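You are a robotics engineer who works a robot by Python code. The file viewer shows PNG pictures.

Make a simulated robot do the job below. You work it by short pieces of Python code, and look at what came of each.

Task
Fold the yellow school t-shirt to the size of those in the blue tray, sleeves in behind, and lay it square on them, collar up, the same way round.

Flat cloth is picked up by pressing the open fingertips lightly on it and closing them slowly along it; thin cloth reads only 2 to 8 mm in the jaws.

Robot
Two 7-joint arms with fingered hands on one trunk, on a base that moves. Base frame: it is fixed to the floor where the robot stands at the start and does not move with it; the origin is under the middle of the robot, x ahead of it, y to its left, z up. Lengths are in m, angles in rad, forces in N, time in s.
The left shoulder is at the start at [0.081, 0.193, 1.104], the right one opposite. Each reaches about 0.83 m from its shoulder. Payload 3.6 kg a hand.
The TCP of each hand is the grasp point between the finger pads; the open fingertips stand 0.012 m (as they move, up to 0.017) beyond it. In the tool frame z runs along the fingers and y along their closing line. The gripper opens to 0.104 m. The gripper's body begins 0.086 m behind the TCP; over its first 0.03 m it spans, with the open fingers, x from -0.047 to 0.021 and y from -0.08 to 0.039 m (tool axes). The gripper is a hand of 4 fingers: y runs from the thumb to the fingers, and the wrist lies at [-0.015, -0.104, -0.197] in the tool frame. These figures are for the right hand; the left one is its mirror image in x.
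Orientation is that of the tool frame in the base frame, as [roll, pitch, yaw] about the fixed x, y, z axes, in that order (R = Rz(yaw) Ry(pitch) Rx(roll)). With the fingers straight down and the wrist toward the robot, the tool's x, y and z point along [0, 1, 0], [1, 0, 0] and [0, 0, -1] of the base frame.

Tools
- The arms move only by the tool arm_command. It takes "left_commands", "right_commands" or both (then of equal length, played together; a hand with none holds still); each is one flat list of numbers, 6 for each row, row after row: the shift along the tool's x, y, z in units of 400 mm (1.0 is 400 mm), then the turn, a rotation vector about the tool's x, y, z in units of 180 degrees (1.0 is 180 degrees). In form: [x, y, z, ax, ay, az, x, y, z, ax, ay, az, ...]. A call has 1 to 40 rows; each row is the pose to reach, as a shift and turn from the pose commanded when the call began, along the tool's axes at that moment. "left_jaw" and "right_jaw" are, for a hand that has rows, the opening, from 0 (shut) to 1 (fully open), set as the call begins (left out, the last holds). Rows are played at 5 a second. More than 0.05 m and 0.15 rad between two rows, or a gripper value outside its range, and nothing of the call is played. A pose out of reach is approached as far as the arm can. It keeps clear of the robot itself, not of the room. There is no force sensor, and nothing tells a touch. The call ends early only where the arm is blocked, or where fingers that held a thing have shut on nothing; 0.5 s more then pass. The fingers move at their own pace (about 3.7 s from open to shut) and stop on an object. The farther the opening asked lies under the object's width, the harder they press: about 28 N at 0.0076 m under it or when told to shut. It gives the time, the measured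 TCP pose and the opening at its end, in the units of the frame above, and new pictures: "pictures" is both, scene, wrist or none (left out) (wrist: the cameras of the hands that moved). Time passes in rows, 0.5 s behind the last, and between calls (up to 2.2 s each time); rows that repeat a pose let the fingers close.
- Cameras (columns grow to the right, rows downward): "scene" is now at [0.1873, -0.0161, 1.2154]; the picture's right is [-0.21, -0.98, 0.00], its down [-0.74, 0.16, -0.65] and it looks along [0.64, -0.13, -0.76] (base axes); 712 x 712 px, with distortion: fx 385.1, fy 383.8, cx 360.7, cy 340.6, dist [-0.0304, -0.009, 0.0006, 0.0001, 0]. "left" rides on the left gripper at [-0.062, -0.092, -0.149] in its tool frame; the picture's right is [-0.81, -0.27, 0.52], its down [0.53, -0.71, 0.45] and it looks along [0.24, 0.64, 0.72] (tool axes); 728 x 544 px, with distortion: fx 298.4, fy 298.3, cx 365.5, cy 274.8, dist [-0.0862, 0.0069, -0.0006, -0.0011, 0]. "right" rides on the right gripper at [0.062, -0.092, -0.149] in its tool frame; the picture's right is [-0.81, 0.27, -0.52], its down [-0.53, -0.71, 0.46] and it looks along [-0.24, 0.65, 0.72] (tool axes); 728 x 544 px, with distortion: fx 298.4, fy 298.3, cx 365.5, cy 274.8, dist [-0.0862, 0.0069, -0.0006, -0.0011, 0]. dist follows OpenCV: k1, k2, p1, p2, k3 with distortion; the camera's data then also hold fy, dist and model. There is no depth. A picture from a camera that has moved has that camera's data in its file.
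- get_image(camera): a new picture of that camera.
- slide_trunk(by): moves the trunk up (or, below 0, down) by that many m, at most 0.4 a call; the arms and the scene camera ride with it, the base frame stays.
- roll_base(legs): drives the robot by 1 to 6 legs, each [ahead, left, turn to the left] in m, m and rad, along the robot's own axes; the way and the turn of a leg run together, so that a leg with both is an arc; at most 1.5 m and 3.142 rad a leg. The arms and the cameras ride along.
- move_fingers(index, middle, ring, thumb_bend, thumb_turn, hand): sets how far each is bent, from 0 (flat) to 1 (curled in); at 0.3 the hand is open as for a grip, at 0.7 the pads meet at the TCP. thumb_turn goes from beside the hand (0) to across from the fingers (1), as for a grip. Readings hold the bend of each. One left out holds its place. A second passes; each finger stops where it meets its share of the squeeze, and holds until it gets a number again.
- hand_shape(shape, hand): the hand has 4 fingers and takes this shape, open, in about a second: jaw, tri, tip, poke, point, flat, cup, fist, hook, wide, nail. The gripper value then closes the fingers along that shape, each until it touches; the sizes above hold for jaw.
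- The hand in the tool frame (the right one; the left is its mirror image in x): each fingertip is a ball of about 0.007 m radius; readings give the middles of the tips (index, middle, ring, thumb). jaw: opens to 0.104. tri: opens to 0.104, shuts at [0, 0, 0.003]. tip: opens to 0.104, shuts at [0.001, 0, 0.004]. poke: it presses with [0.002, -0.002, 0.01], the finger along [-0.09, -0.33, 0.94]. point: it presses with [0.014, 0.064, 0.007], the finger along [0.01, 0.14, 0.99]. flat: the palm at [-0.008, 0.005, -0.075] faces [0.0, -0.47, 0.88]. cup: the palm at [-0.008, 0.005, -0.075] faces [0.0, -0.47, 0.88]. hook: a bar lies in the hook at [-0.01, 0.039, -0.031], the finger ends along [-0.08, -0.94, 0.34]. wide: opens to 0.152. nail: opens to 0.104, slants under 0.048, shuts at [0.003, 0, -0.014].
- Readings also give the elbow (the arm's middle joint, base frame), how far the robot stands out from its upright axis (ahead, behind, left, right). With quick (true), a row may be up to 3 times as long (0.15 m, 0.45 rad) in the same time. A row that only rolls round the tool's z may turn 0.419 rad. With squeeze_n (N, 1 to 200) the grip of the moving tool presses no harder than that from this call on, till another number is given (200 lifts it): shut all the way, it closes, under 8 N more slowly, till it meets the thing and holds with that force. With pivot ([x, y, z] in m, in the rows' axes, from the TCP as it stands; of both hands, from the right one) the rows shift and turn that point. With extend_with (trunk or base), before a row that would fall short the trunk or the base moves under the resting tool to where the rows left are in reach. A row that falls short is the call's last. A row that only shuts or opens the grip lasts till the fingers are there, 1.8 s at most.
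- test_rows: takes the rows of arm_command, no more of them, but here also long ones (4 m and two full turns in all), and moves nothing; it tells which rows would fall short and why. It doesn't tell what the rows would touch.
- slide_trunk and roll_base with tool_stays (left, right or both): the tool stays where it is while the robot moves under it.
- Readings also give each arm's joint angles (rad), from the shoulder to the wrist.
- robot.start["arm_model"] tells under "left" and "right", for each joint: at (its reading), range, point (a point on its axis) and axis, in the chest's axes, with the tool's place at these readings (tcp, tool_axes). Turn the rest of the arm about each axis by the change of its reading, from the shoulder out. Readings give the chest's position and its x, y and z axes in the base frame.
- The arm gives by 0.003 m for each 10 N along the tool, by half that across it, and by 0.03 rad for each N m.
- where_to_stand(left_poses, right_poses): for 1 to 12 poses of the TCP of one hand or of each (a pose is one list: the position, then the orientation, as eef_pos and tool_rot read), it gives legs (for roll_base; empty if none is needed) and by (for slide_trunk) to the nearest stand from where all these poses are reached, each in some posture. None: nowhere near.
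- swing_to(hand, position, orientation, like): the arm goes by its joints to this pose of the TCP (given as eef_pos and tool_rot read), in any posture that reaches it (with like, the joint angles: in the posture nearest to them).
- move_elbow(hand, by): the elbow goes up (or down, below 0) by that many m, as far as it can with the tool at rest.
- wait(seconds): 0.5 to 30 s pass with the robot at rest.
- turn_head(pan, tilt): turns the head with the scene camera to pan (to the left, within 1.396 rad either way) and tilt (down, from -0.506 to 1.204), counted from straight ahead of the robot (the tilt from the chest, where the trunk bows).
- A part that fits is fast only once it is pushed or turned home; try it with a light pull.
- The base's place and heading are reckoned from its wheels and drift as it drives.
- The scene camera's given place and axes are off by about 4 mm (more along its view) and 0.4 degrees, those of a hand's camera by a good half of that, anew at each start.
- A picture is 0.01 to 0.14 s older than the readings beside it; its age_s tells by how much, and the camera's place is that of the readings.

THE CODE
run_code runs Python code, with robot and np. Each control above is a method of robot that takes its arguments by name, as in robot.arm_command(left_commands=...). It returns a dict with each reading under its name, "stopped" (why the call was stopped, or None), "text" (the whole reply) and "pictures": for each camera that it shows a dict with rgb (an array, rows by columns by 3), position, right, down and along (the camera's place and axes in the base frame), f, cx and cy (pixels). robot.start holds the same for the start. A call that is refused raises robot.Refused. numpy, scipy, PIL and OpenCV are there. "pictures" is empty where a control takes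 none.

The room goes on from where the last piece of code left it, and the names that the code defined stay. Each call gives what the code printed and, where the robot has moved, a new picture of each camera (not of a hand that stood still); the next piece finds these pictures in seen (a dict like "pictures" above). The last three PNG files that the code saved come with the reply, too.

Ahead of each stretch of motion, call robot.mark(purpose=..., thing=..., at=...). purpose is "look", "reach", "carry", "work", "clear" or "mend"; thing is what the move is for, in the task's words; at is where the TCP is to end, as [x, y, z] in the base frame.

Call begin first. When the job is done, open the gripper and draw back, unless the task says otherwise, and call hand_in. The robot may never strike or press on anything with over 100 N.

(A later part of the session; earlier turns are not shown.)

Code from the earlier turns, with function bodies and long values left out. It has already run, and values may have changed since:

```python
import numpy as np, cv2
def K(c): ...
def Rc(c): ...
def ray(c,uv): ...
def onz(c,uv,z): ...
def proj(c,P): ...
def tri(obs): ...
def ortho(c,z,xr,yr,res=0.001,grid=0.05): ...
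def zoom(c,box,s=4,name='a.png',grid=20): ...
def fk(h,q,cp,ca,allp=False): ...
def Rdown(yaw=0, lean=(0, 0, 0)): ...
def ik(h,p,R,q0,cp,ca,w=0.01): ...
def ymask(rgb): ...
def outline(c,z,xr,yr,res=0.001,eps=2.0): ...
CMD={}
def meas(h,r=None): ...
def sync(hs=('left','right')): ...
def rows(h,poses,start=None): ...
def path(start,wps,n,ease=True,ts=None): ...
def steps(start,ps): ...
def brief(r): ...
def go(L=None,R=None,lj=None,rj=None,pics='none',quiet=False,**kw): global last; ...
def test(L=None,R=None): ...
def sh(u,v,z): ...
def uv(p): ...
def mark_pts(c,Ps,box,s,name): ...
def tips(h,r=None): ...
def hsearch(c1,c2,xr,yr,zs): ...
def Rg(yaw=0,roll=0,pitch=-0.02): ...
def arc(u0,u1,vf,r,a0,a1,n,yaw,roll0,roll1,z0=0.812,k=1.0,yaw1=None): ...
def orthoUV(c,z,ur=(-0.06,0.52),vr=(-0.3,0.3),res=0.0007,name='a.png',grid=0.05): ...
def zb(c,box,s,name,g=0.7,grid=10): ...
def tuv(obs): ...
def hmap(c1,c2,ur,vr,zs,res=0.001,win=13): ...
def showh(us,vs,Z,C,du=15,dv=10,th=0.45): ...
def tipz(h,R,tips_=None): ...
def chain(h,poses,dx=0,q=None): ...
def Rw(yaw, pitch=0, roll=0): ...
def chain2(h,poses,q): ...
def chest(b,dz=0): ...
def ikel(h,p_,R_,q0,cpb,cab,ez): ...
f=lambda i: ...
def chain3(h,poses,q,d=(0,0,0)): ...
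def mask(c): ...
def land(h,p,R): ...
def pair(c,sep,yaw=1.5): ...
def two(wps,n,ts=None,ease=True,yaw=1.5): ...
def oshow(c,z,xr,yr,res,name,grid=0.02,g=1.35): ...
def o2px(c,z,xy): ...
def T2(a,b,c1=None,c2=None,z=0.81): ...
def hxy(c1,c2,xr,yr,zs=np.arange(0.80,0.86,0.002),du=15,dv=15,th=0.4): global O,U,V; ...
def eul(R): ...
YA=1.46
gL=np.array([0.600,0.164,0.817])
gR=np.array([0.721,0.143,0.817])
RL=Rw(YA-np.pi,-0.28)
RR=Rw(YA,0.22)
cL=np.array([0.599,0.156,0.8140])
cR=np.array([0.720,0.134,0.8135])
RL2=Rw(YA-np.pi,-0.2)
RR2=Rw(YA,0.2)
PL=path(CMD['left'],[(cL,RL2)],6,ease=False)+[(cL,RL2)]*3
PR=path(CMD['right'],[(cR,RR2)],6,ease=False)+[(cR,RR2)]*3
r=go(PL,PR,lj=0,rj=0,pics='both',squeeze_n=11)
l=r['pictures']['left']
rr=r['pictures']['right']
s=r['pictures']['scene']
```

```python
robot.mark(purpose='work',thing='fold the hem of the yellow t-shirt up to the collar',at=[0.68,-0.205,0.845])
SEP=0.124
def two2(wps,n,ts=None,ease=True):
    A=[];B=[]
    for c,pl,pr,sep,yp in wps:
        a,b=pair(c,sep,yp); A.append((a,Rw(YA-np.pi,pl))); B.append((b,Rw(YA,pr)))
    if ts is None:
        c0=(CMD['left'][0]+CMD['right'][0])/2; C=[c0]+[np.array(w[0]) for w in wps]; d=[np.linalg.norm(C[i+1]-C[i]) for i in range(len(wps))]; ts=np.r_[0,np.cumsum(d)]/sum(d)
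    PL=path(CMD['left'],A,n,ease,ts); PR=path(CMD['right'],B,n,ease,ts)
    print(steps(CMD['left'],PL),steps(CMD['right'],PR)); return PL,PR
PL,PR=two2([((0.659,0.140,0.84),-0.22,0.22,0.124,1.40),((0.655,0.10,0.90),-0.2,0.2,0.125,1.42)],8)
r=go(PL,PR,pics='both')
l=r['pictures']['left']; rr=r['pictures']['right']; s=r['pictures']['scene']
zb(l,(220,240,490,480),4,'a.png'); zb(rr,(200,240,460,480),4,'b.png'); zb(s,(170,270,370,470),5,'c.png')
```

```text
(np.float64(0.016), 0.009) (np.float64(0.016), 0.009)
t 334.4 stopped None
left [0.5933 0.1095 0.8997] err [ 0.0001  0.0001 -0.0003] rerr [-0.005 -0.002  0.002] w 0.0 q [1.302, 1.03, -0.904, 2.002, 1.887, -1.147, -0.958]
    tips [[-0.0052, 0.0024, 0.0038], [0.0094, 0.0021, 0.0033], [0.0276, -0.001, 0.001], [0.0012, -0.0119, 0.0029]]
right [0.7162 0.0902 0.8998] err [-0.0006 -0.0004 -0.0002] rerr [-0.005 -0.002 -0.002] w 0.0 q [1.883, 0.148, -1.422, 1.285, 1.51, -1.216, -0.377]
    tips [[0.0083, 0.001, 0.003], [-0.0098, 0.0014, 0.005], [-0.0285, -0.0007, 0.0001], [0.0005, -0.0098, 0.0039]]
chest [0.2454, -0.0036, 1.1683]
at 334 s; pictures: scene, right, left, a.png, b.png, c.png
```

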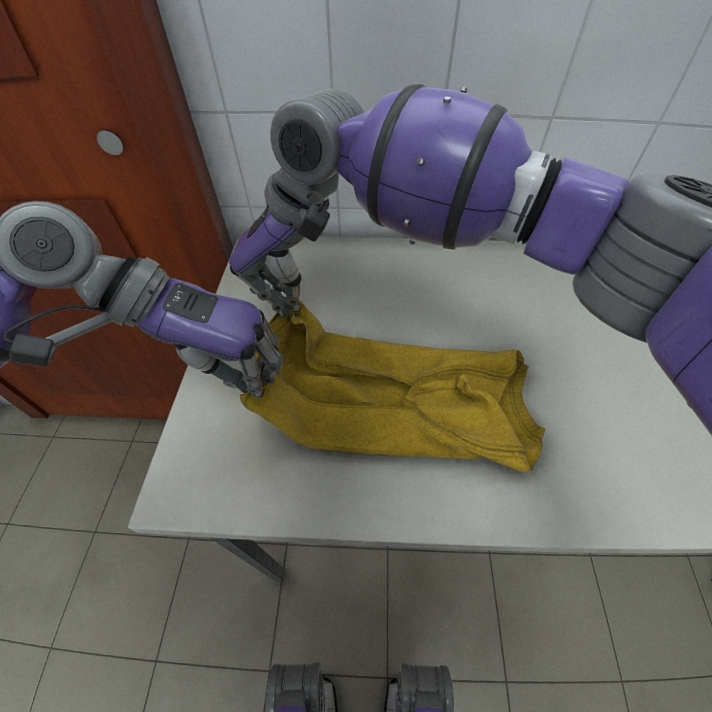

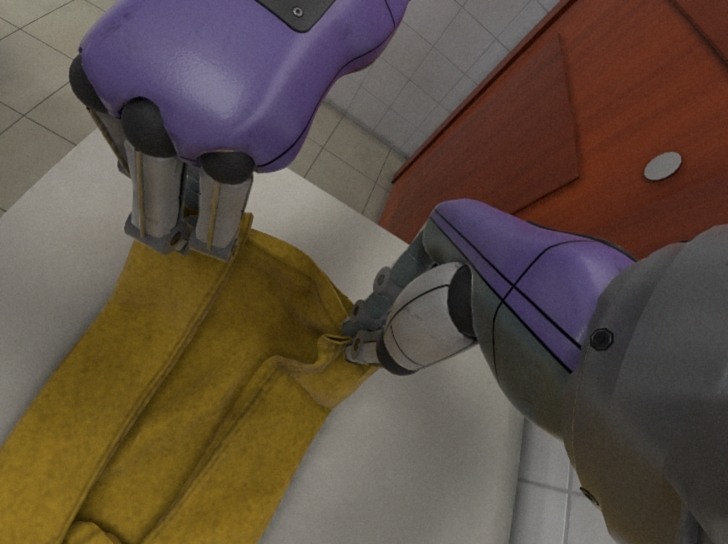

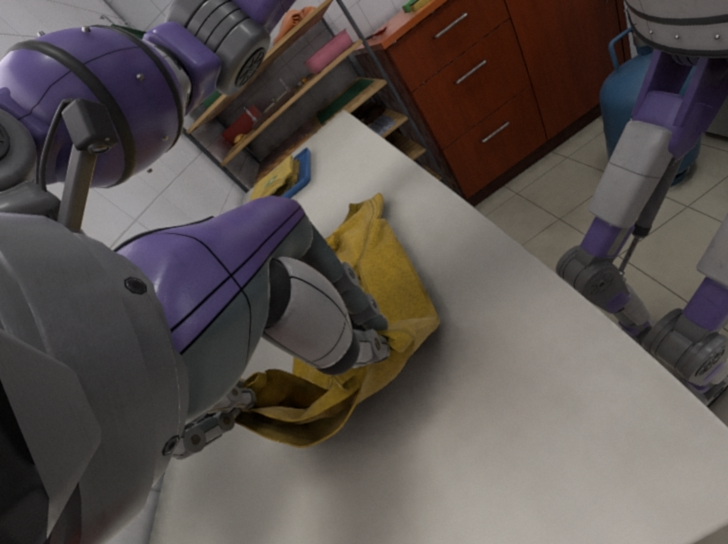

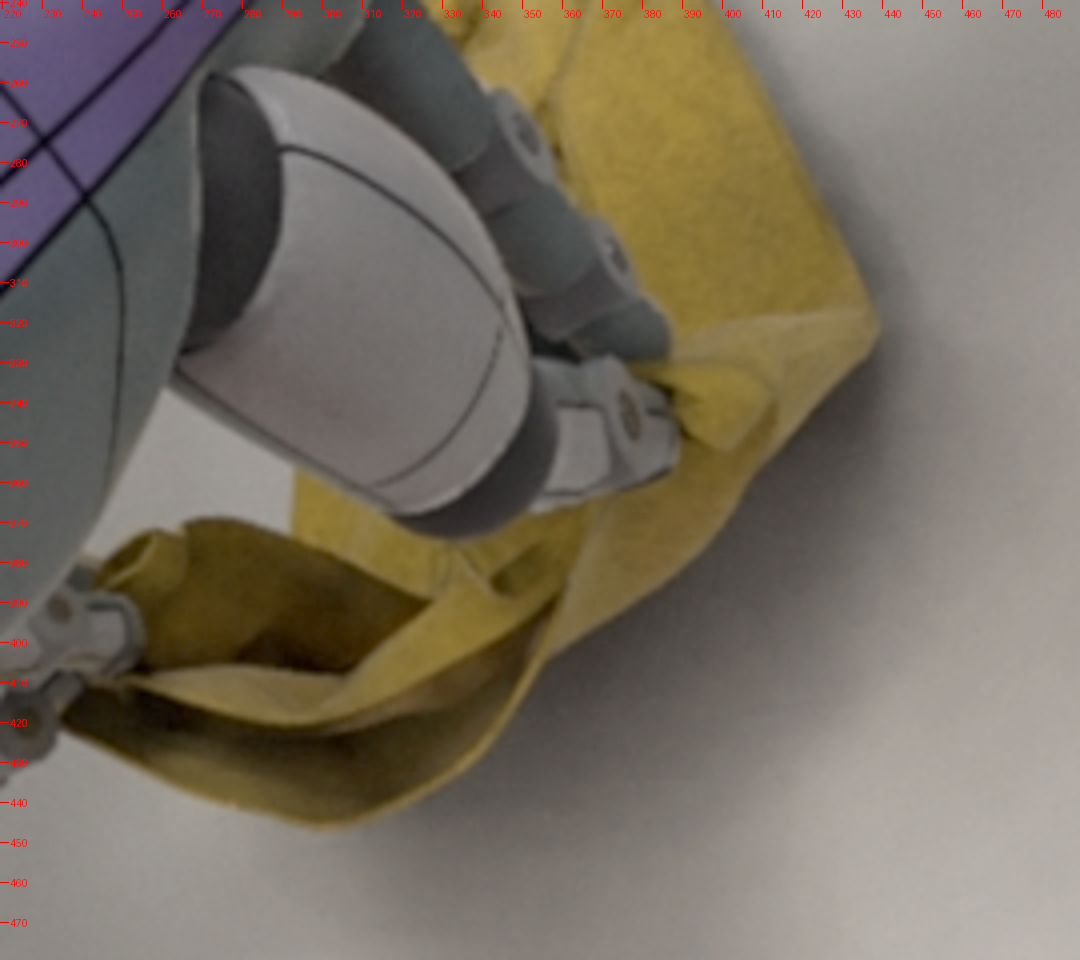

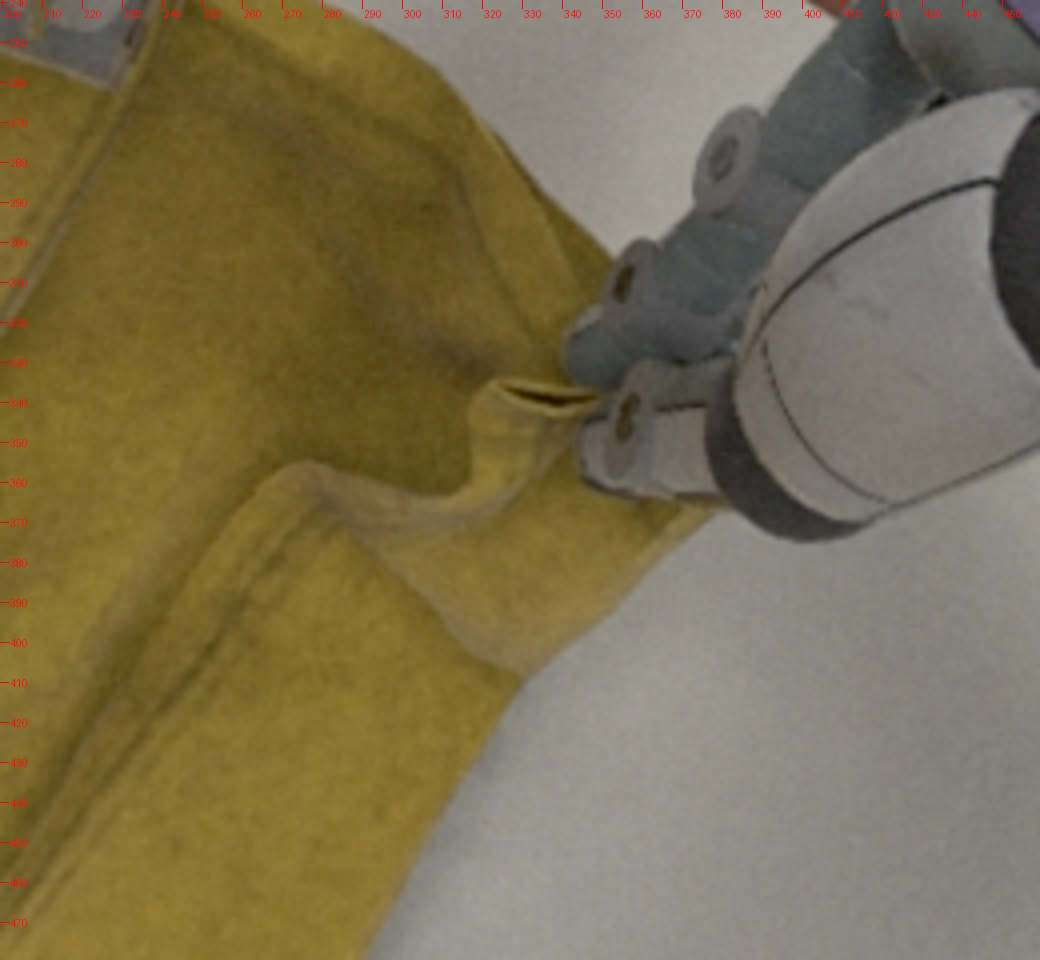

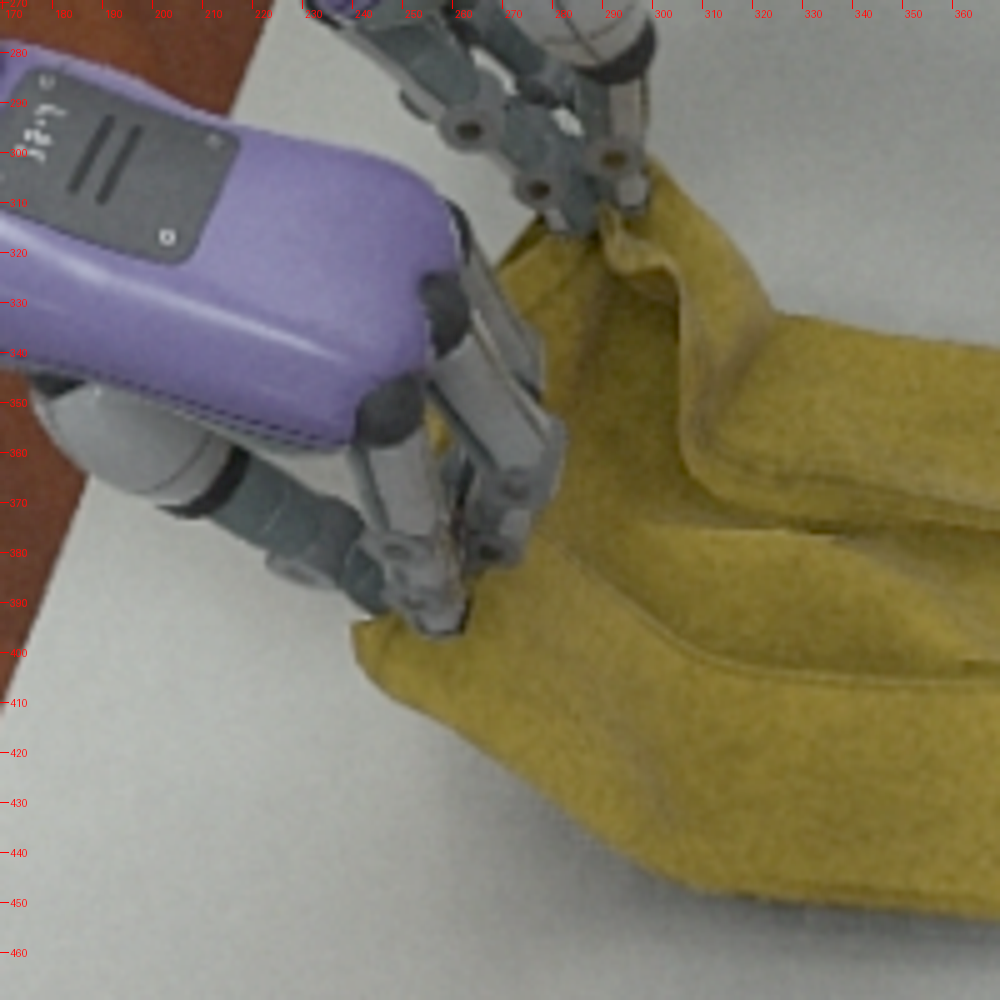

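```python
PL,PR=two2([((0.647,0.035,0.962),-0.08,0.08,0.126,1.44),((0.640,-0.028,0.988),0.1,-0.12,0.127,1.45),((0.631,-0.10,0.945),0.3,-0.36,0.127,1.46),((0.624,-0.158,0.89),0.43,-0.52,0.127,1.46)],18)
test(PL,PR)
```

```text
(np.float64(0.024), 0.061) (np.float64(0.024), 0.068)
every row is in reach
left fingertips at the last pose, as now bent (base frame): [[0.556, -0.151, 0.886], [0.57, -0.153, 0.887], [0.589, -0.153, 0.89], [0.563, -0.139, 0.893]]
right fingertips at the last pose, as now bent (base frame): [[0.679, -0.162, 0.888], [0.697, -0.163, 0.886], [0.715, -0.168, 0.89], [0.686, -0.172, 0.882]]
at 335 s; pictures: scene
```

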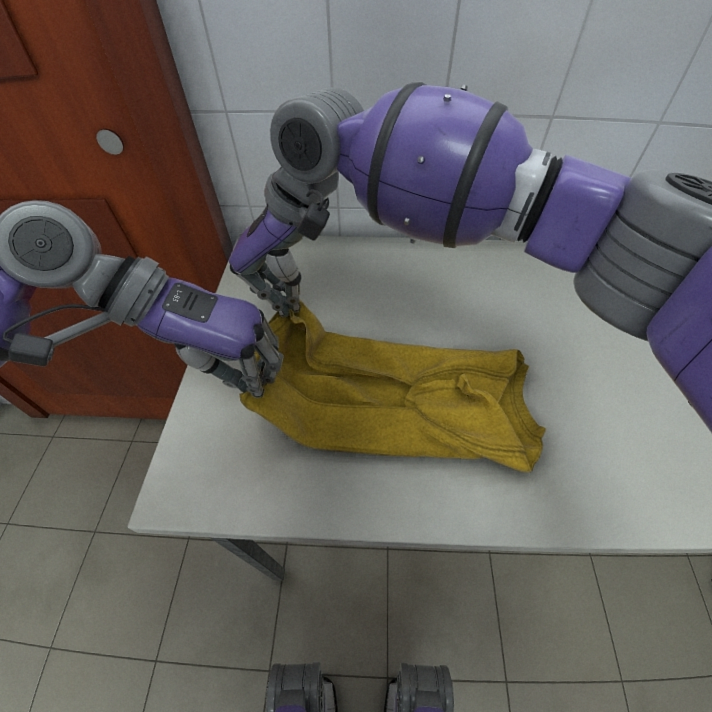

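```python
r=go(PL,PR,pics='both')
l=r['pictures']['left']; rr=r['pictures']['right']; s=r['pictures']['scene']
zb(s,(340,290,580,500),4,'c.png')
oshow(s,0.83,(0.46,0.80),(-0.32,0.08),0.0005,'o.png')
```

```text
t 339.0 stopped None
left [ 0.5608 -0.1513  0.8904] err [-0.0001 -0.0003  0.0004] rerr [-0.007 -0.002 -0.   ] w 0.0 q [1.805, -0.026, -1.45, 1.627, 1.316, -1.489, -0.052]
    tips [[-0.0051, 0.0009, 0.0035], [0.0094, 0.0021, 0.0033], [0.0276, -0.001, 0.001], [0.0012, -0.0119, 0.0029]]
right [ 0.6871 -0.1652  0.89  ] err [-0.     -0.0002  0.    ] rerr [-0.001  0.    -0.003] w 0.0 q [1.258, 0.967, -0.873, 1.531, 2.274, -1.087, -1.384]
    tips [[0.0074, 0.0001, 0.0028], [-0.0098, 0.0014, 0.005], [-0.0285, -0.0007, 0.0001], [-0.0014, -0.01, 0.0042]]
chest [0.2451, -0.0036, 1.1697]
at 339 s; pictures: scene, right, left, c.png, o.png
```

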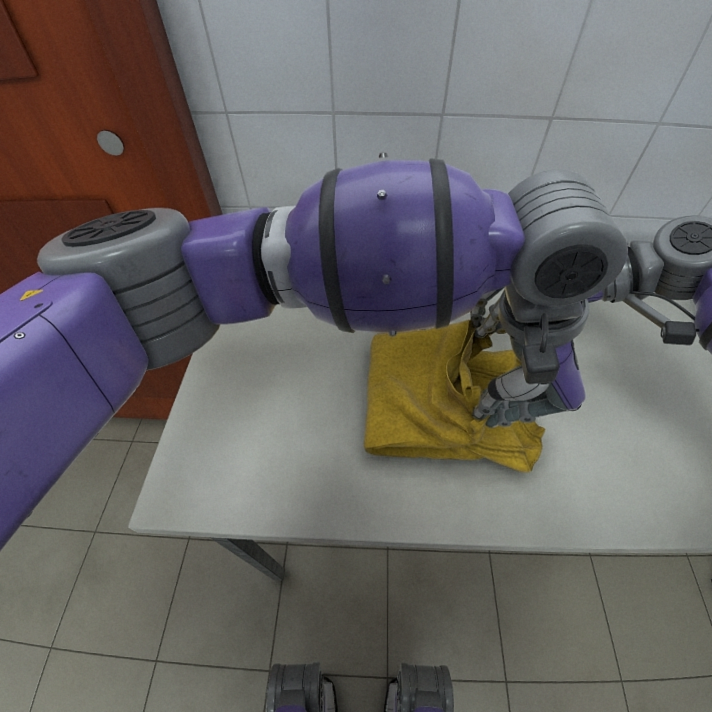

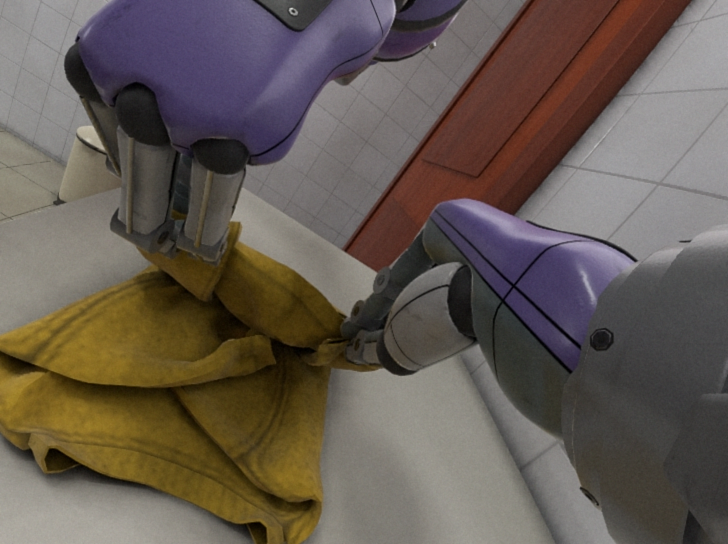

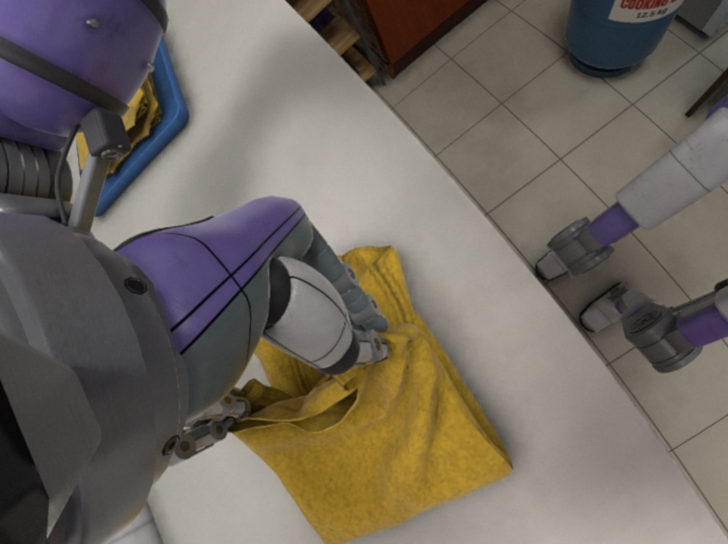

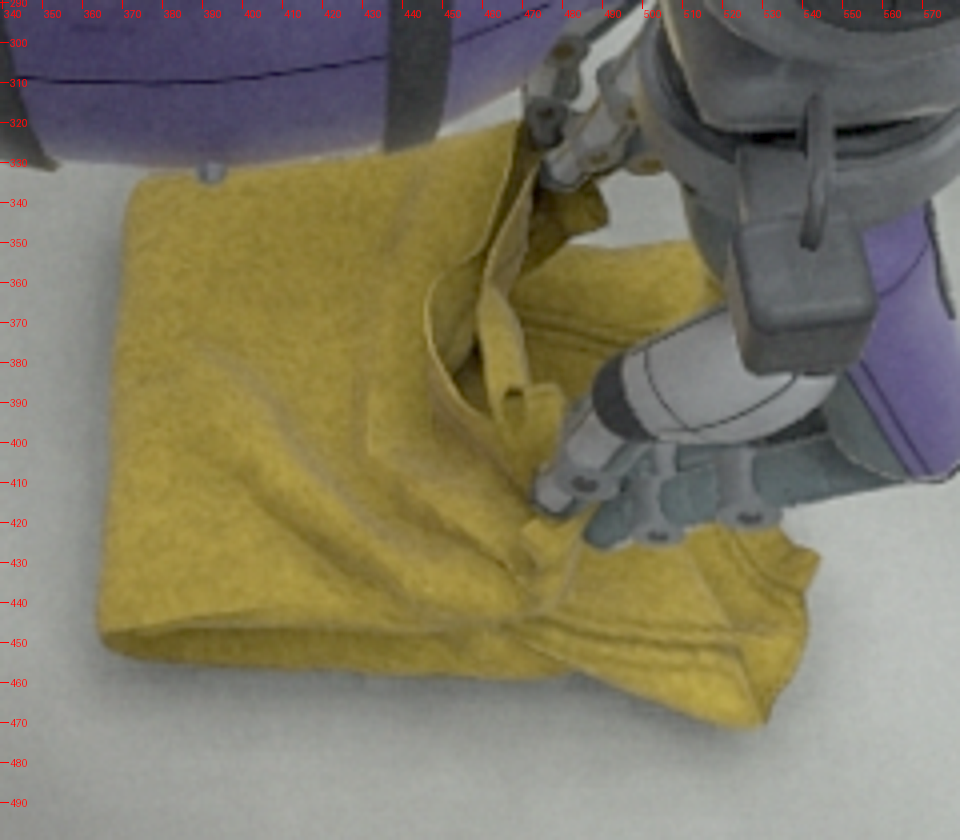

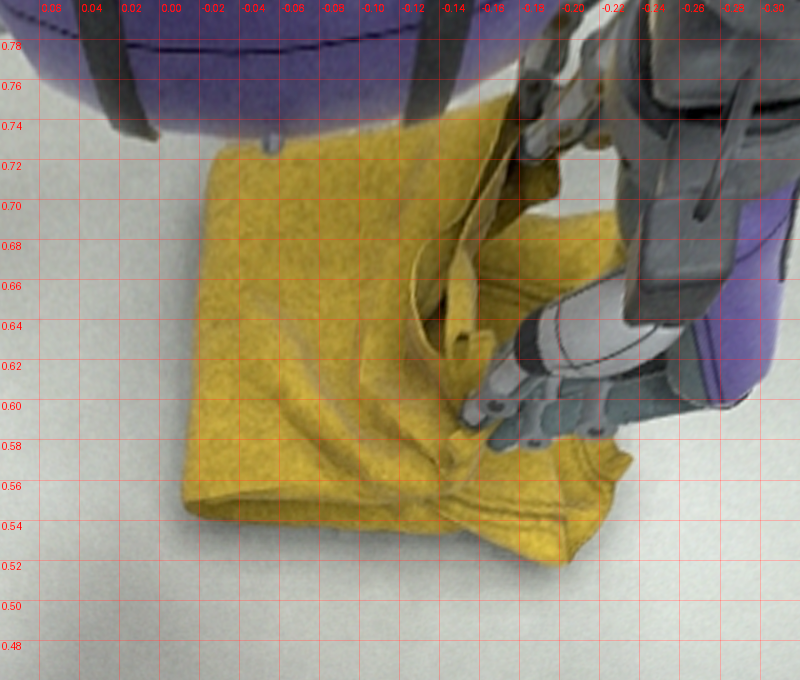

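```python
eL=np.array([0.553,-0.197,0.850]); eR=np.array([0.675,-0.216,0.847])
robot.mark(purpose='work',thing='fold the hem of the yellow t-shirt up to the collar',at=list(eR))
PL=path(CMD['left'],[((0.556,-0.180,0.868),Rw(YA-np.pi,0.47)),(eL,Rw(YA-np.pi,0.5))],6)
PR=path(CMD['right'],[((0.680,-0.197,0.866),Rw(YA,-0.57)),(eR,Rw(YA,-0.6))],6)
r=go(PL,PR,pics='both')
l=r['pictures']['left']; rr=r['pictures']['right']; s=r['pictures']['scene']
zb(s,(340,290,580,500),4,'c.png')
oshow(s,0.83,(0.46,0.80),(-0.32,0.08),0.0005,'o.png')
```

```text
t 340.7 stopped None
left [ 0.5521 -0.1981  0.8514] err [-0.0009 -0.0011  0.0014] rerr [-0.002  0.    -0.001] w 0.0 q [1.796, -0.227, -1.567, 1.372, 1.306, -1.435, -0.075]
    tips [[-0.0051, 0.0009, 0.0035], [0.0094, 0.0021, 0.0033], [0.0276, -0.001, 0.001], [0.0012, -0.0119, 0.0029]]
right [ 0.6746 -0.2161  0.847 ] err [-0.0004 -0.0001  0.    ] rerr [-0.003  0.004 -0.003] w 0.0 q [1.124, 0.972, -0.801, 1.34, 2.405, -1.22, -1.644]
    tips [[0.0074, 0.0001, 0.0028], [-0.0098, 0.0014, 0.005], [-0.0285, -0.0007, 0.0001], [-0.0014, -0.01, 0.0042]]
chest [0.2451, -0.0036, 1.1697]
at 341 s; pictures: scene, right, left, c.png, o.png
```

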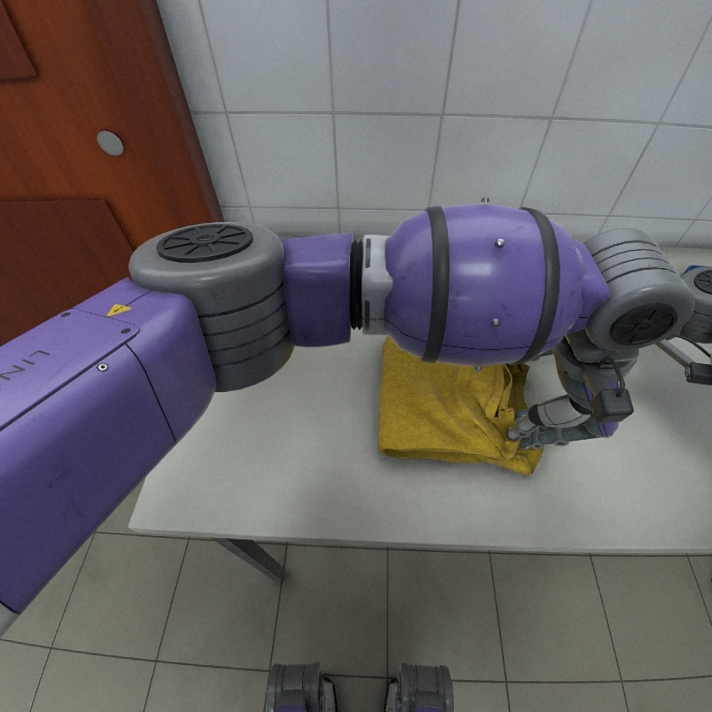

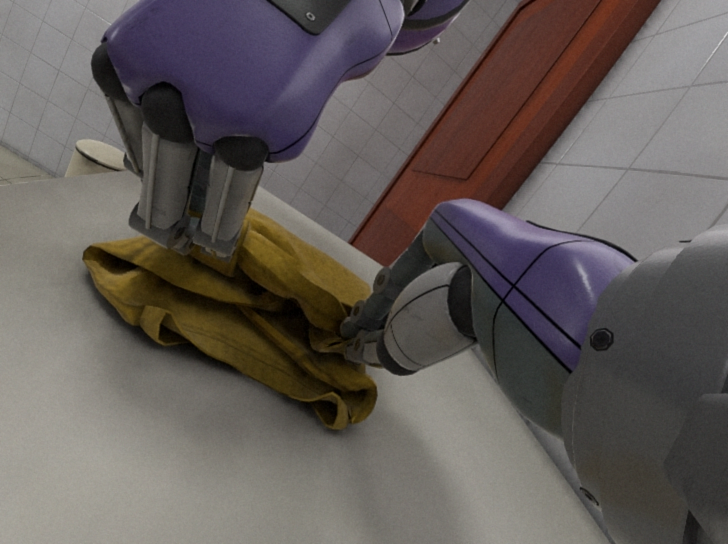

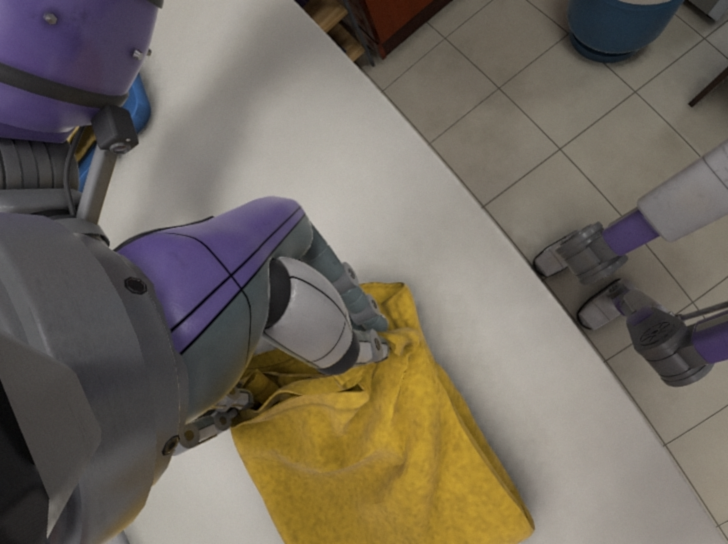

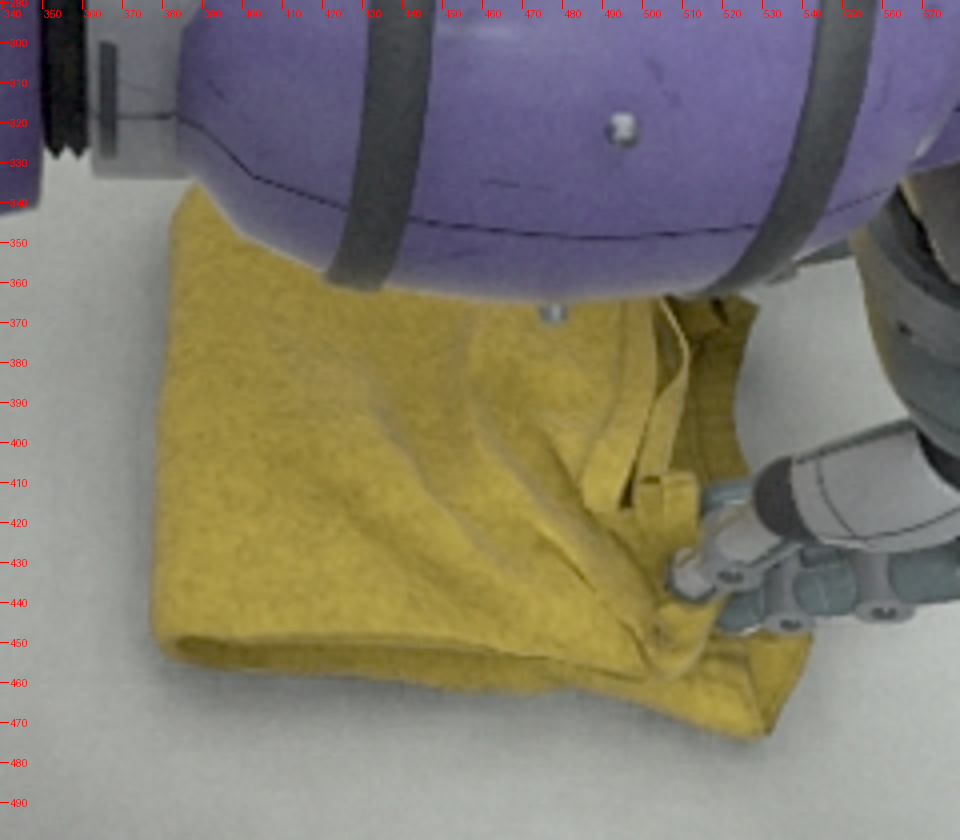

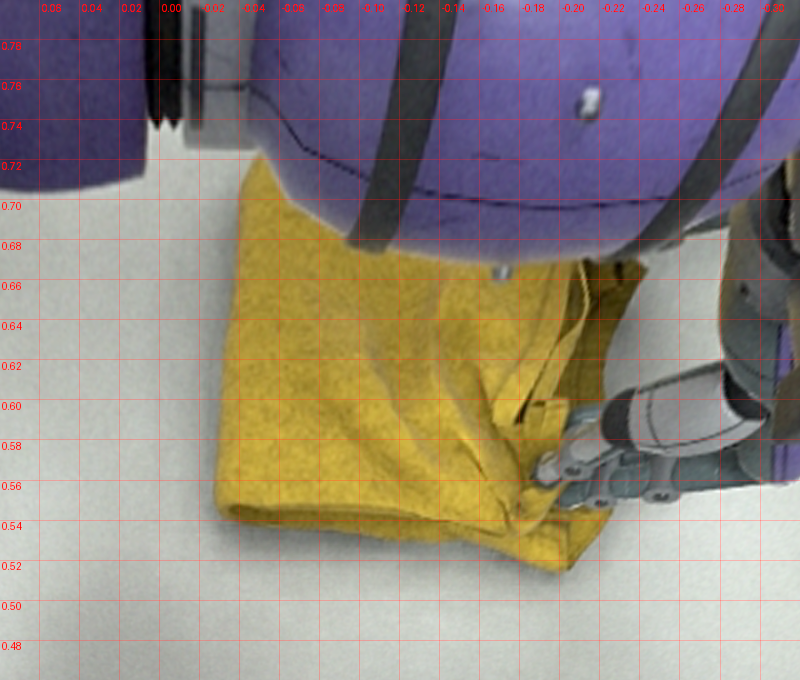

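```python
hL=np.array([0.554,-0.228,0.885]); hR=np.array([0.676,-0.247,0.882])
PL=[(eL,Rw(YA-np.pi,0.5)),(eL+[0,-0.003,0.003],Rw(YA-np.pi,0.49))]; PL+=path(PL[-1],[(eL+[0,-0.018,0.014],Rw(YA-np.pi,0.42)),(hL,Rw(YA-np.pi,0.3))],7)
PR=[(eR,Rw(YA,-0.6)),(eR+[0,-0.003,0.003],Rw(YA,-0.59))]; PR+=path(PR[-1],[(eR+[0,-0.018,0.014],Rw(YA,-0.5)),(hR,Rw(YA,-0.35))],7)
t=robot.test_rows(left_commands=rows('left',PL),right_commands=rows('right',PR)); print(t['text'])
if 'every row is in reach' in t['text']:
    robot.mark(purpose='clear',thing='hem of the yellow t-shirt',at=list(hR))
    r=go(PL,PR,lj=0.5,rj=0.5,pics='both')
    l=r['pictures']['left']; rr=r['pictures']['right']; s=r['pictures']['scene']
    zb(s,(340,290,580,500),4,'c.png'); zb(rr,(60,240,400,500),3,'b.png'); zb(l,(220,270,540,544),3,'a.png')
```

```text
every row is in reach
left fingertips at the last pose, as now bent (base frame): [[0.549, -0.228, 0.882], [0.563, -0.231, 0.882], [0.582, -0.23, 0.885], [0.556, -0.216, 0.887]]
right fingertips at the last pose, as now bent (base frame): [[0.669, -0.245, 0.879], [0.686, -0.246, 0.878], [0.703, -0.25, 0.882], [0.676, -0.255, 0.875]]
t 343.8 stopped None
left [ 0.5536 -0.2281  0.8862] err [-0.0004 -0.0001  0.0012] rerr [ 0.001  0.002 -0.002] w 0.0511 q [1.841, -0.183, -1.51, 1.436, 1.356, -1.295, -0.072]
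    tips [[-0.006, 0.0329, 0.0045], [0.0107, 0.0322, 0.0038], [0.028, 0.0337, 0.0008], [0.0004, -0.034, 0.0032]]
right [ 0.6758 -0.2474  0.8819] err [-0.0002 -0.0004 -0.0001] rerr [ 0.    -0.003  0.001] w 0.0507 q [1.276, 1.08, -0.852, 1.478, 2.206, -1.23, -1.403]
    tips [[0.0063, 0.0335, 0.0037], [-0.0112, 0.0327, 0.0037], [-0.0277, 0.0326, 0.0012], [0.0002, -0.0335, 0.0028]]
chest [0.2452, -0.0035, 1.1693]
at 344 s; pictures: scene, right, left, c.png, b.png, a.png
```

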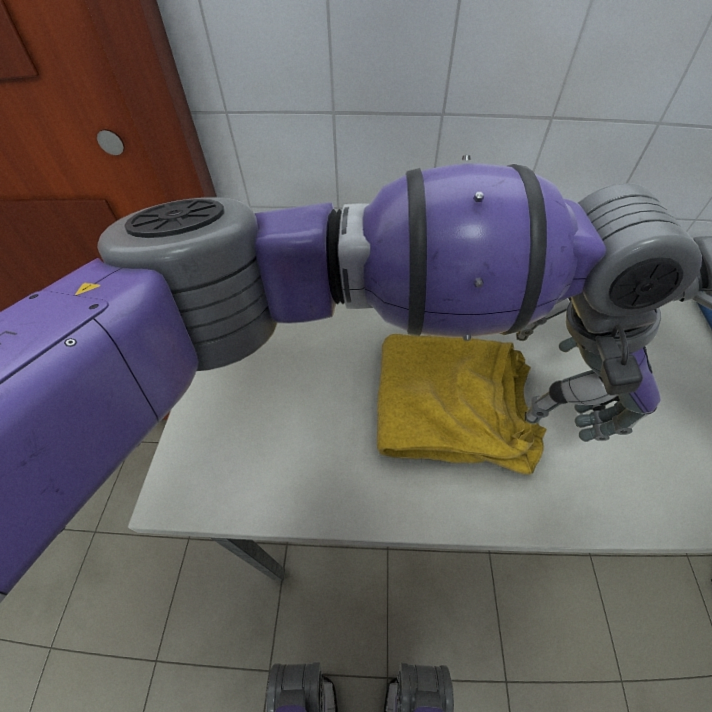

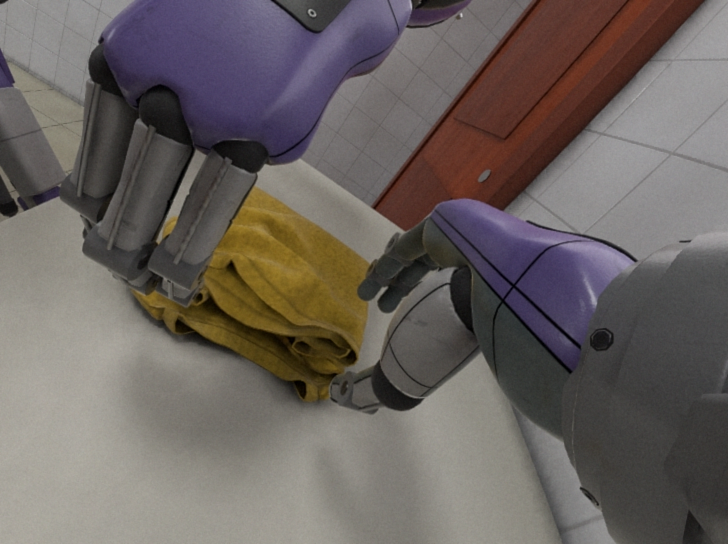

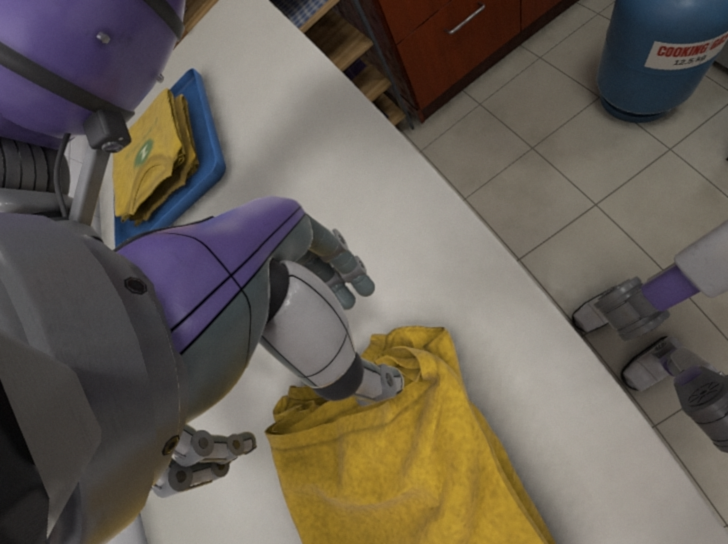

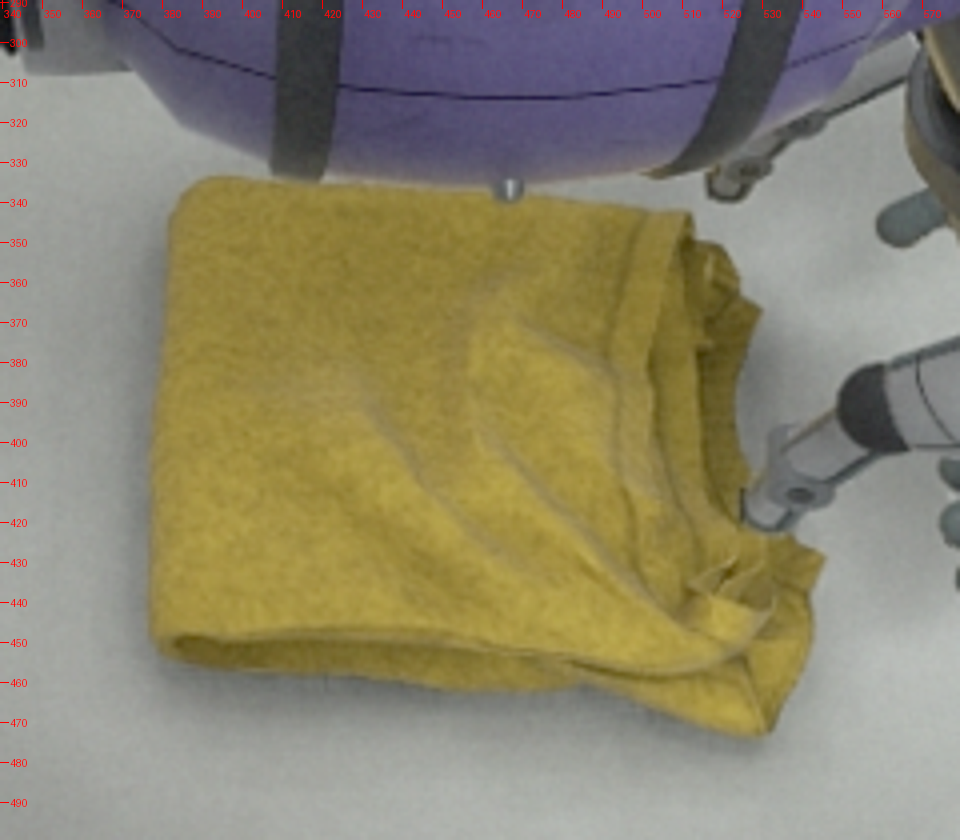

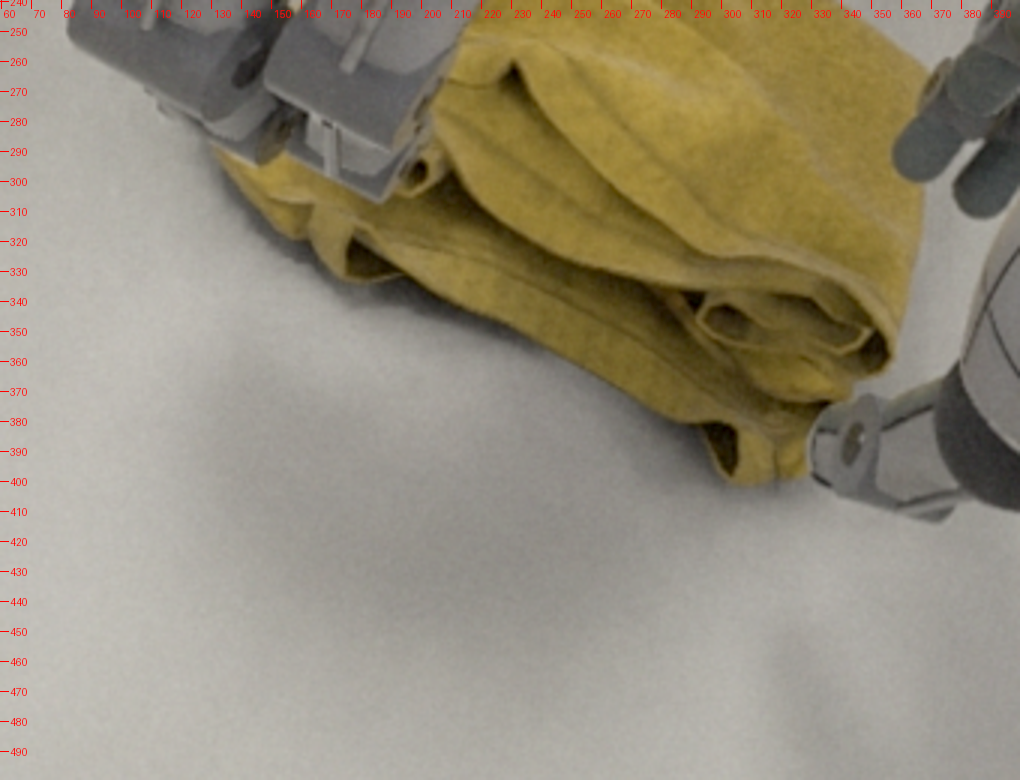

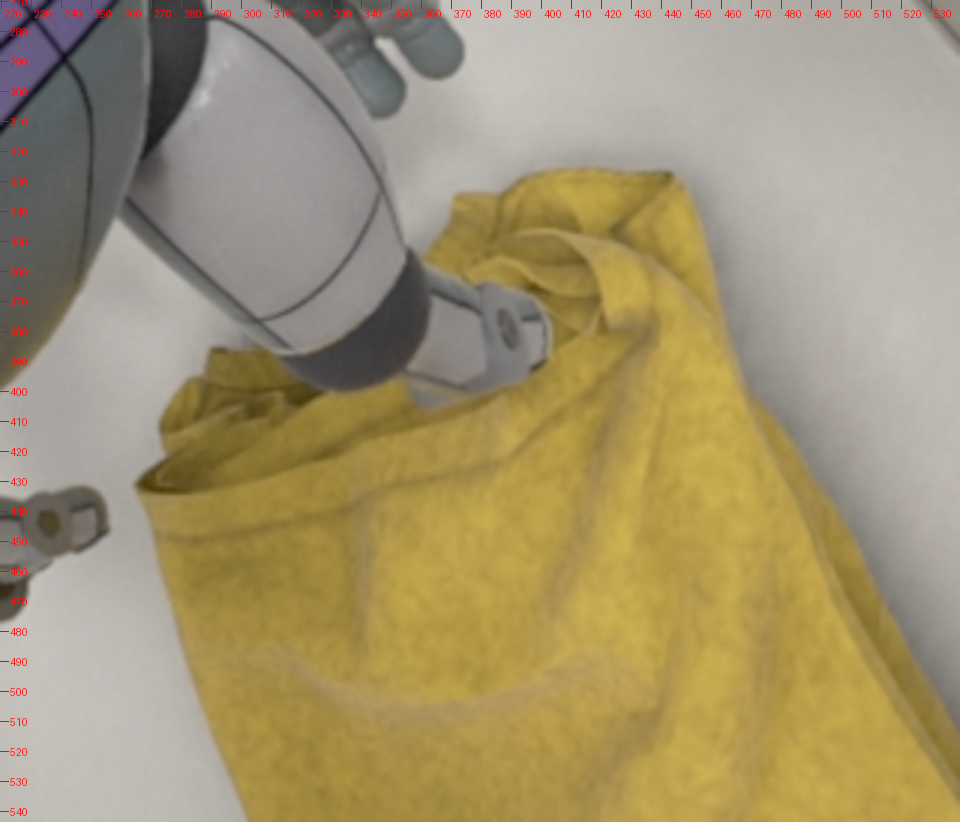

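```python
s5,l5,r5=s,l,rr
for nm,o in [('near sh',[(s,(531,473)),(l,(443,327))]),('near neck',[(s,(545,429)),(l,(371,334)),(rr,(176,332))]),('far neck',[(s,(530,366)),(l,(290,386)),(rr,(303,400))]),
 ('far hem',[(s,(512,342)),(l,(265,431)),(rr,(357,358))]),('near hem',[(s,(533,440)),(l,(400,346))]),('near hem2',[(s,(512,442)),(l,(425,379))]),('far sh',[(s,(521,352)),(l,(274,408))]),('fold near',[(s,(378,449))]),]:
    if len(o)>1: print(nm,tri(o))
    else: print(nm,onz(o[0][0],o[0][1],0.815))
oshow(s,0.83,(0.48,0.76),(-0.28,0.0),0.0003,'o.png',grid=0.01)
oshow(l,0.83,(0.48,0.76),(-0.28,0.0),0.0003,'o2.png',grid=0.01)
hxy(s,l,(0.51,0.73),(-0.25,-0.09),zs=np.arange(0.80,0.875,0.002),du=10,dv=10)
```

```text
near sh (array([ 0.5249, -0.2175,  0.8001]), [0.0011, 0.0011])
near neck (array([ 0.579 , -0.2472,  0.8106]), [0.0006, 0.0016, 0.0011])
far neck (array([ 0.6775, -0.2557,  0.8087]), [0.0022, 0.0004, 0.0018])
far hem (array([ 0.701 , -0.2264,  0.8378]), [0.0012, 0.0018, 0.0006])
near hem (array([ 0.5599, -0.2227,  0.8193]), [0.0008, 0.0008])
near hem2 (array([ 0.5541, -0.1907,  0.8297]), [0.0001, 0.0001])
far sh (array([ 0.7002, -0.2458,  0.8152]), [0.0007, 0.0007])
fold near [ 0.5537 -0.0284  0.815 ]
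       -95 -105 -115 -125 -135 -145 -155 -165 -175 -185 -195 -205 -215 -225 -235 -245
  725    .    .    .    2    .    .    .    .    .   16   18   20   24   24    .    .
  715    .    .    .    .    .    .    .    .    .    .   24   24   26   26    .    .
  705    .    .    .    .    .    .   20   22    .   28   28   30   32   30   28   18
  695    .    .    .    .    .   16   18   22   28   28   26   30   34   32   22   18
  685    .    .    .    .    .   20   22   24   28   26   24   26   34   28   20   20
  675    .    .    .    .    .   26   28   28   26   18   22   24   30   26   20    8
  665    .    .    .    .    .   28   30   28   24   16   16   20   22   20   16    .
  655    .    .    .    .   28   28   32   30   24   16   16   14   14   14   14    .
  645    .    .    .    .   28   30   30   28   24   20   16   14   14   12   12    .
  635    .    .    .   74   30   28   24   28   24   22   16   14   16   14    6    2
  625    .    .   74   74   30   28   24   26   24   22   16   16   18   14    2    2
  615    .    .   74   74   32   30   26   28   26   58   60   16   22    .    .    .
  605    .    .   34   32   32   32   30   30   28   60   60    .    .    .    .    .
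  595   36    .   36   36   34   34   32   30   30   62   62    .    .    .    .    .
  585   38   36   38   36   36   36   36   32   28   66   64    .    .    .    .   10
  575   34   36   38   38   38   38   38   36   68   22   64    .   10   16    6    2
  565   28   36   36   38   40   38   38   38    .    .    .    .    .    .    4    2
  555   32   32   34   32   34   34   36   36   36   34    .    .    .    6    0    0
  545   32   34   30   30   32   34   32   30   36   38   42   10    8    6    2    0
  535    6    6    4    4    0    0    2   32   36   40   40   10    8    6    4    2
  525    4    4    4    4    4    4    4    4    2    4    6    8    6    4    0   10
  515   18   18   10    0   10   10    2    2    2    2    4    6    6    4    0    0
at 344 s; pictures: o.png, o2.png
```

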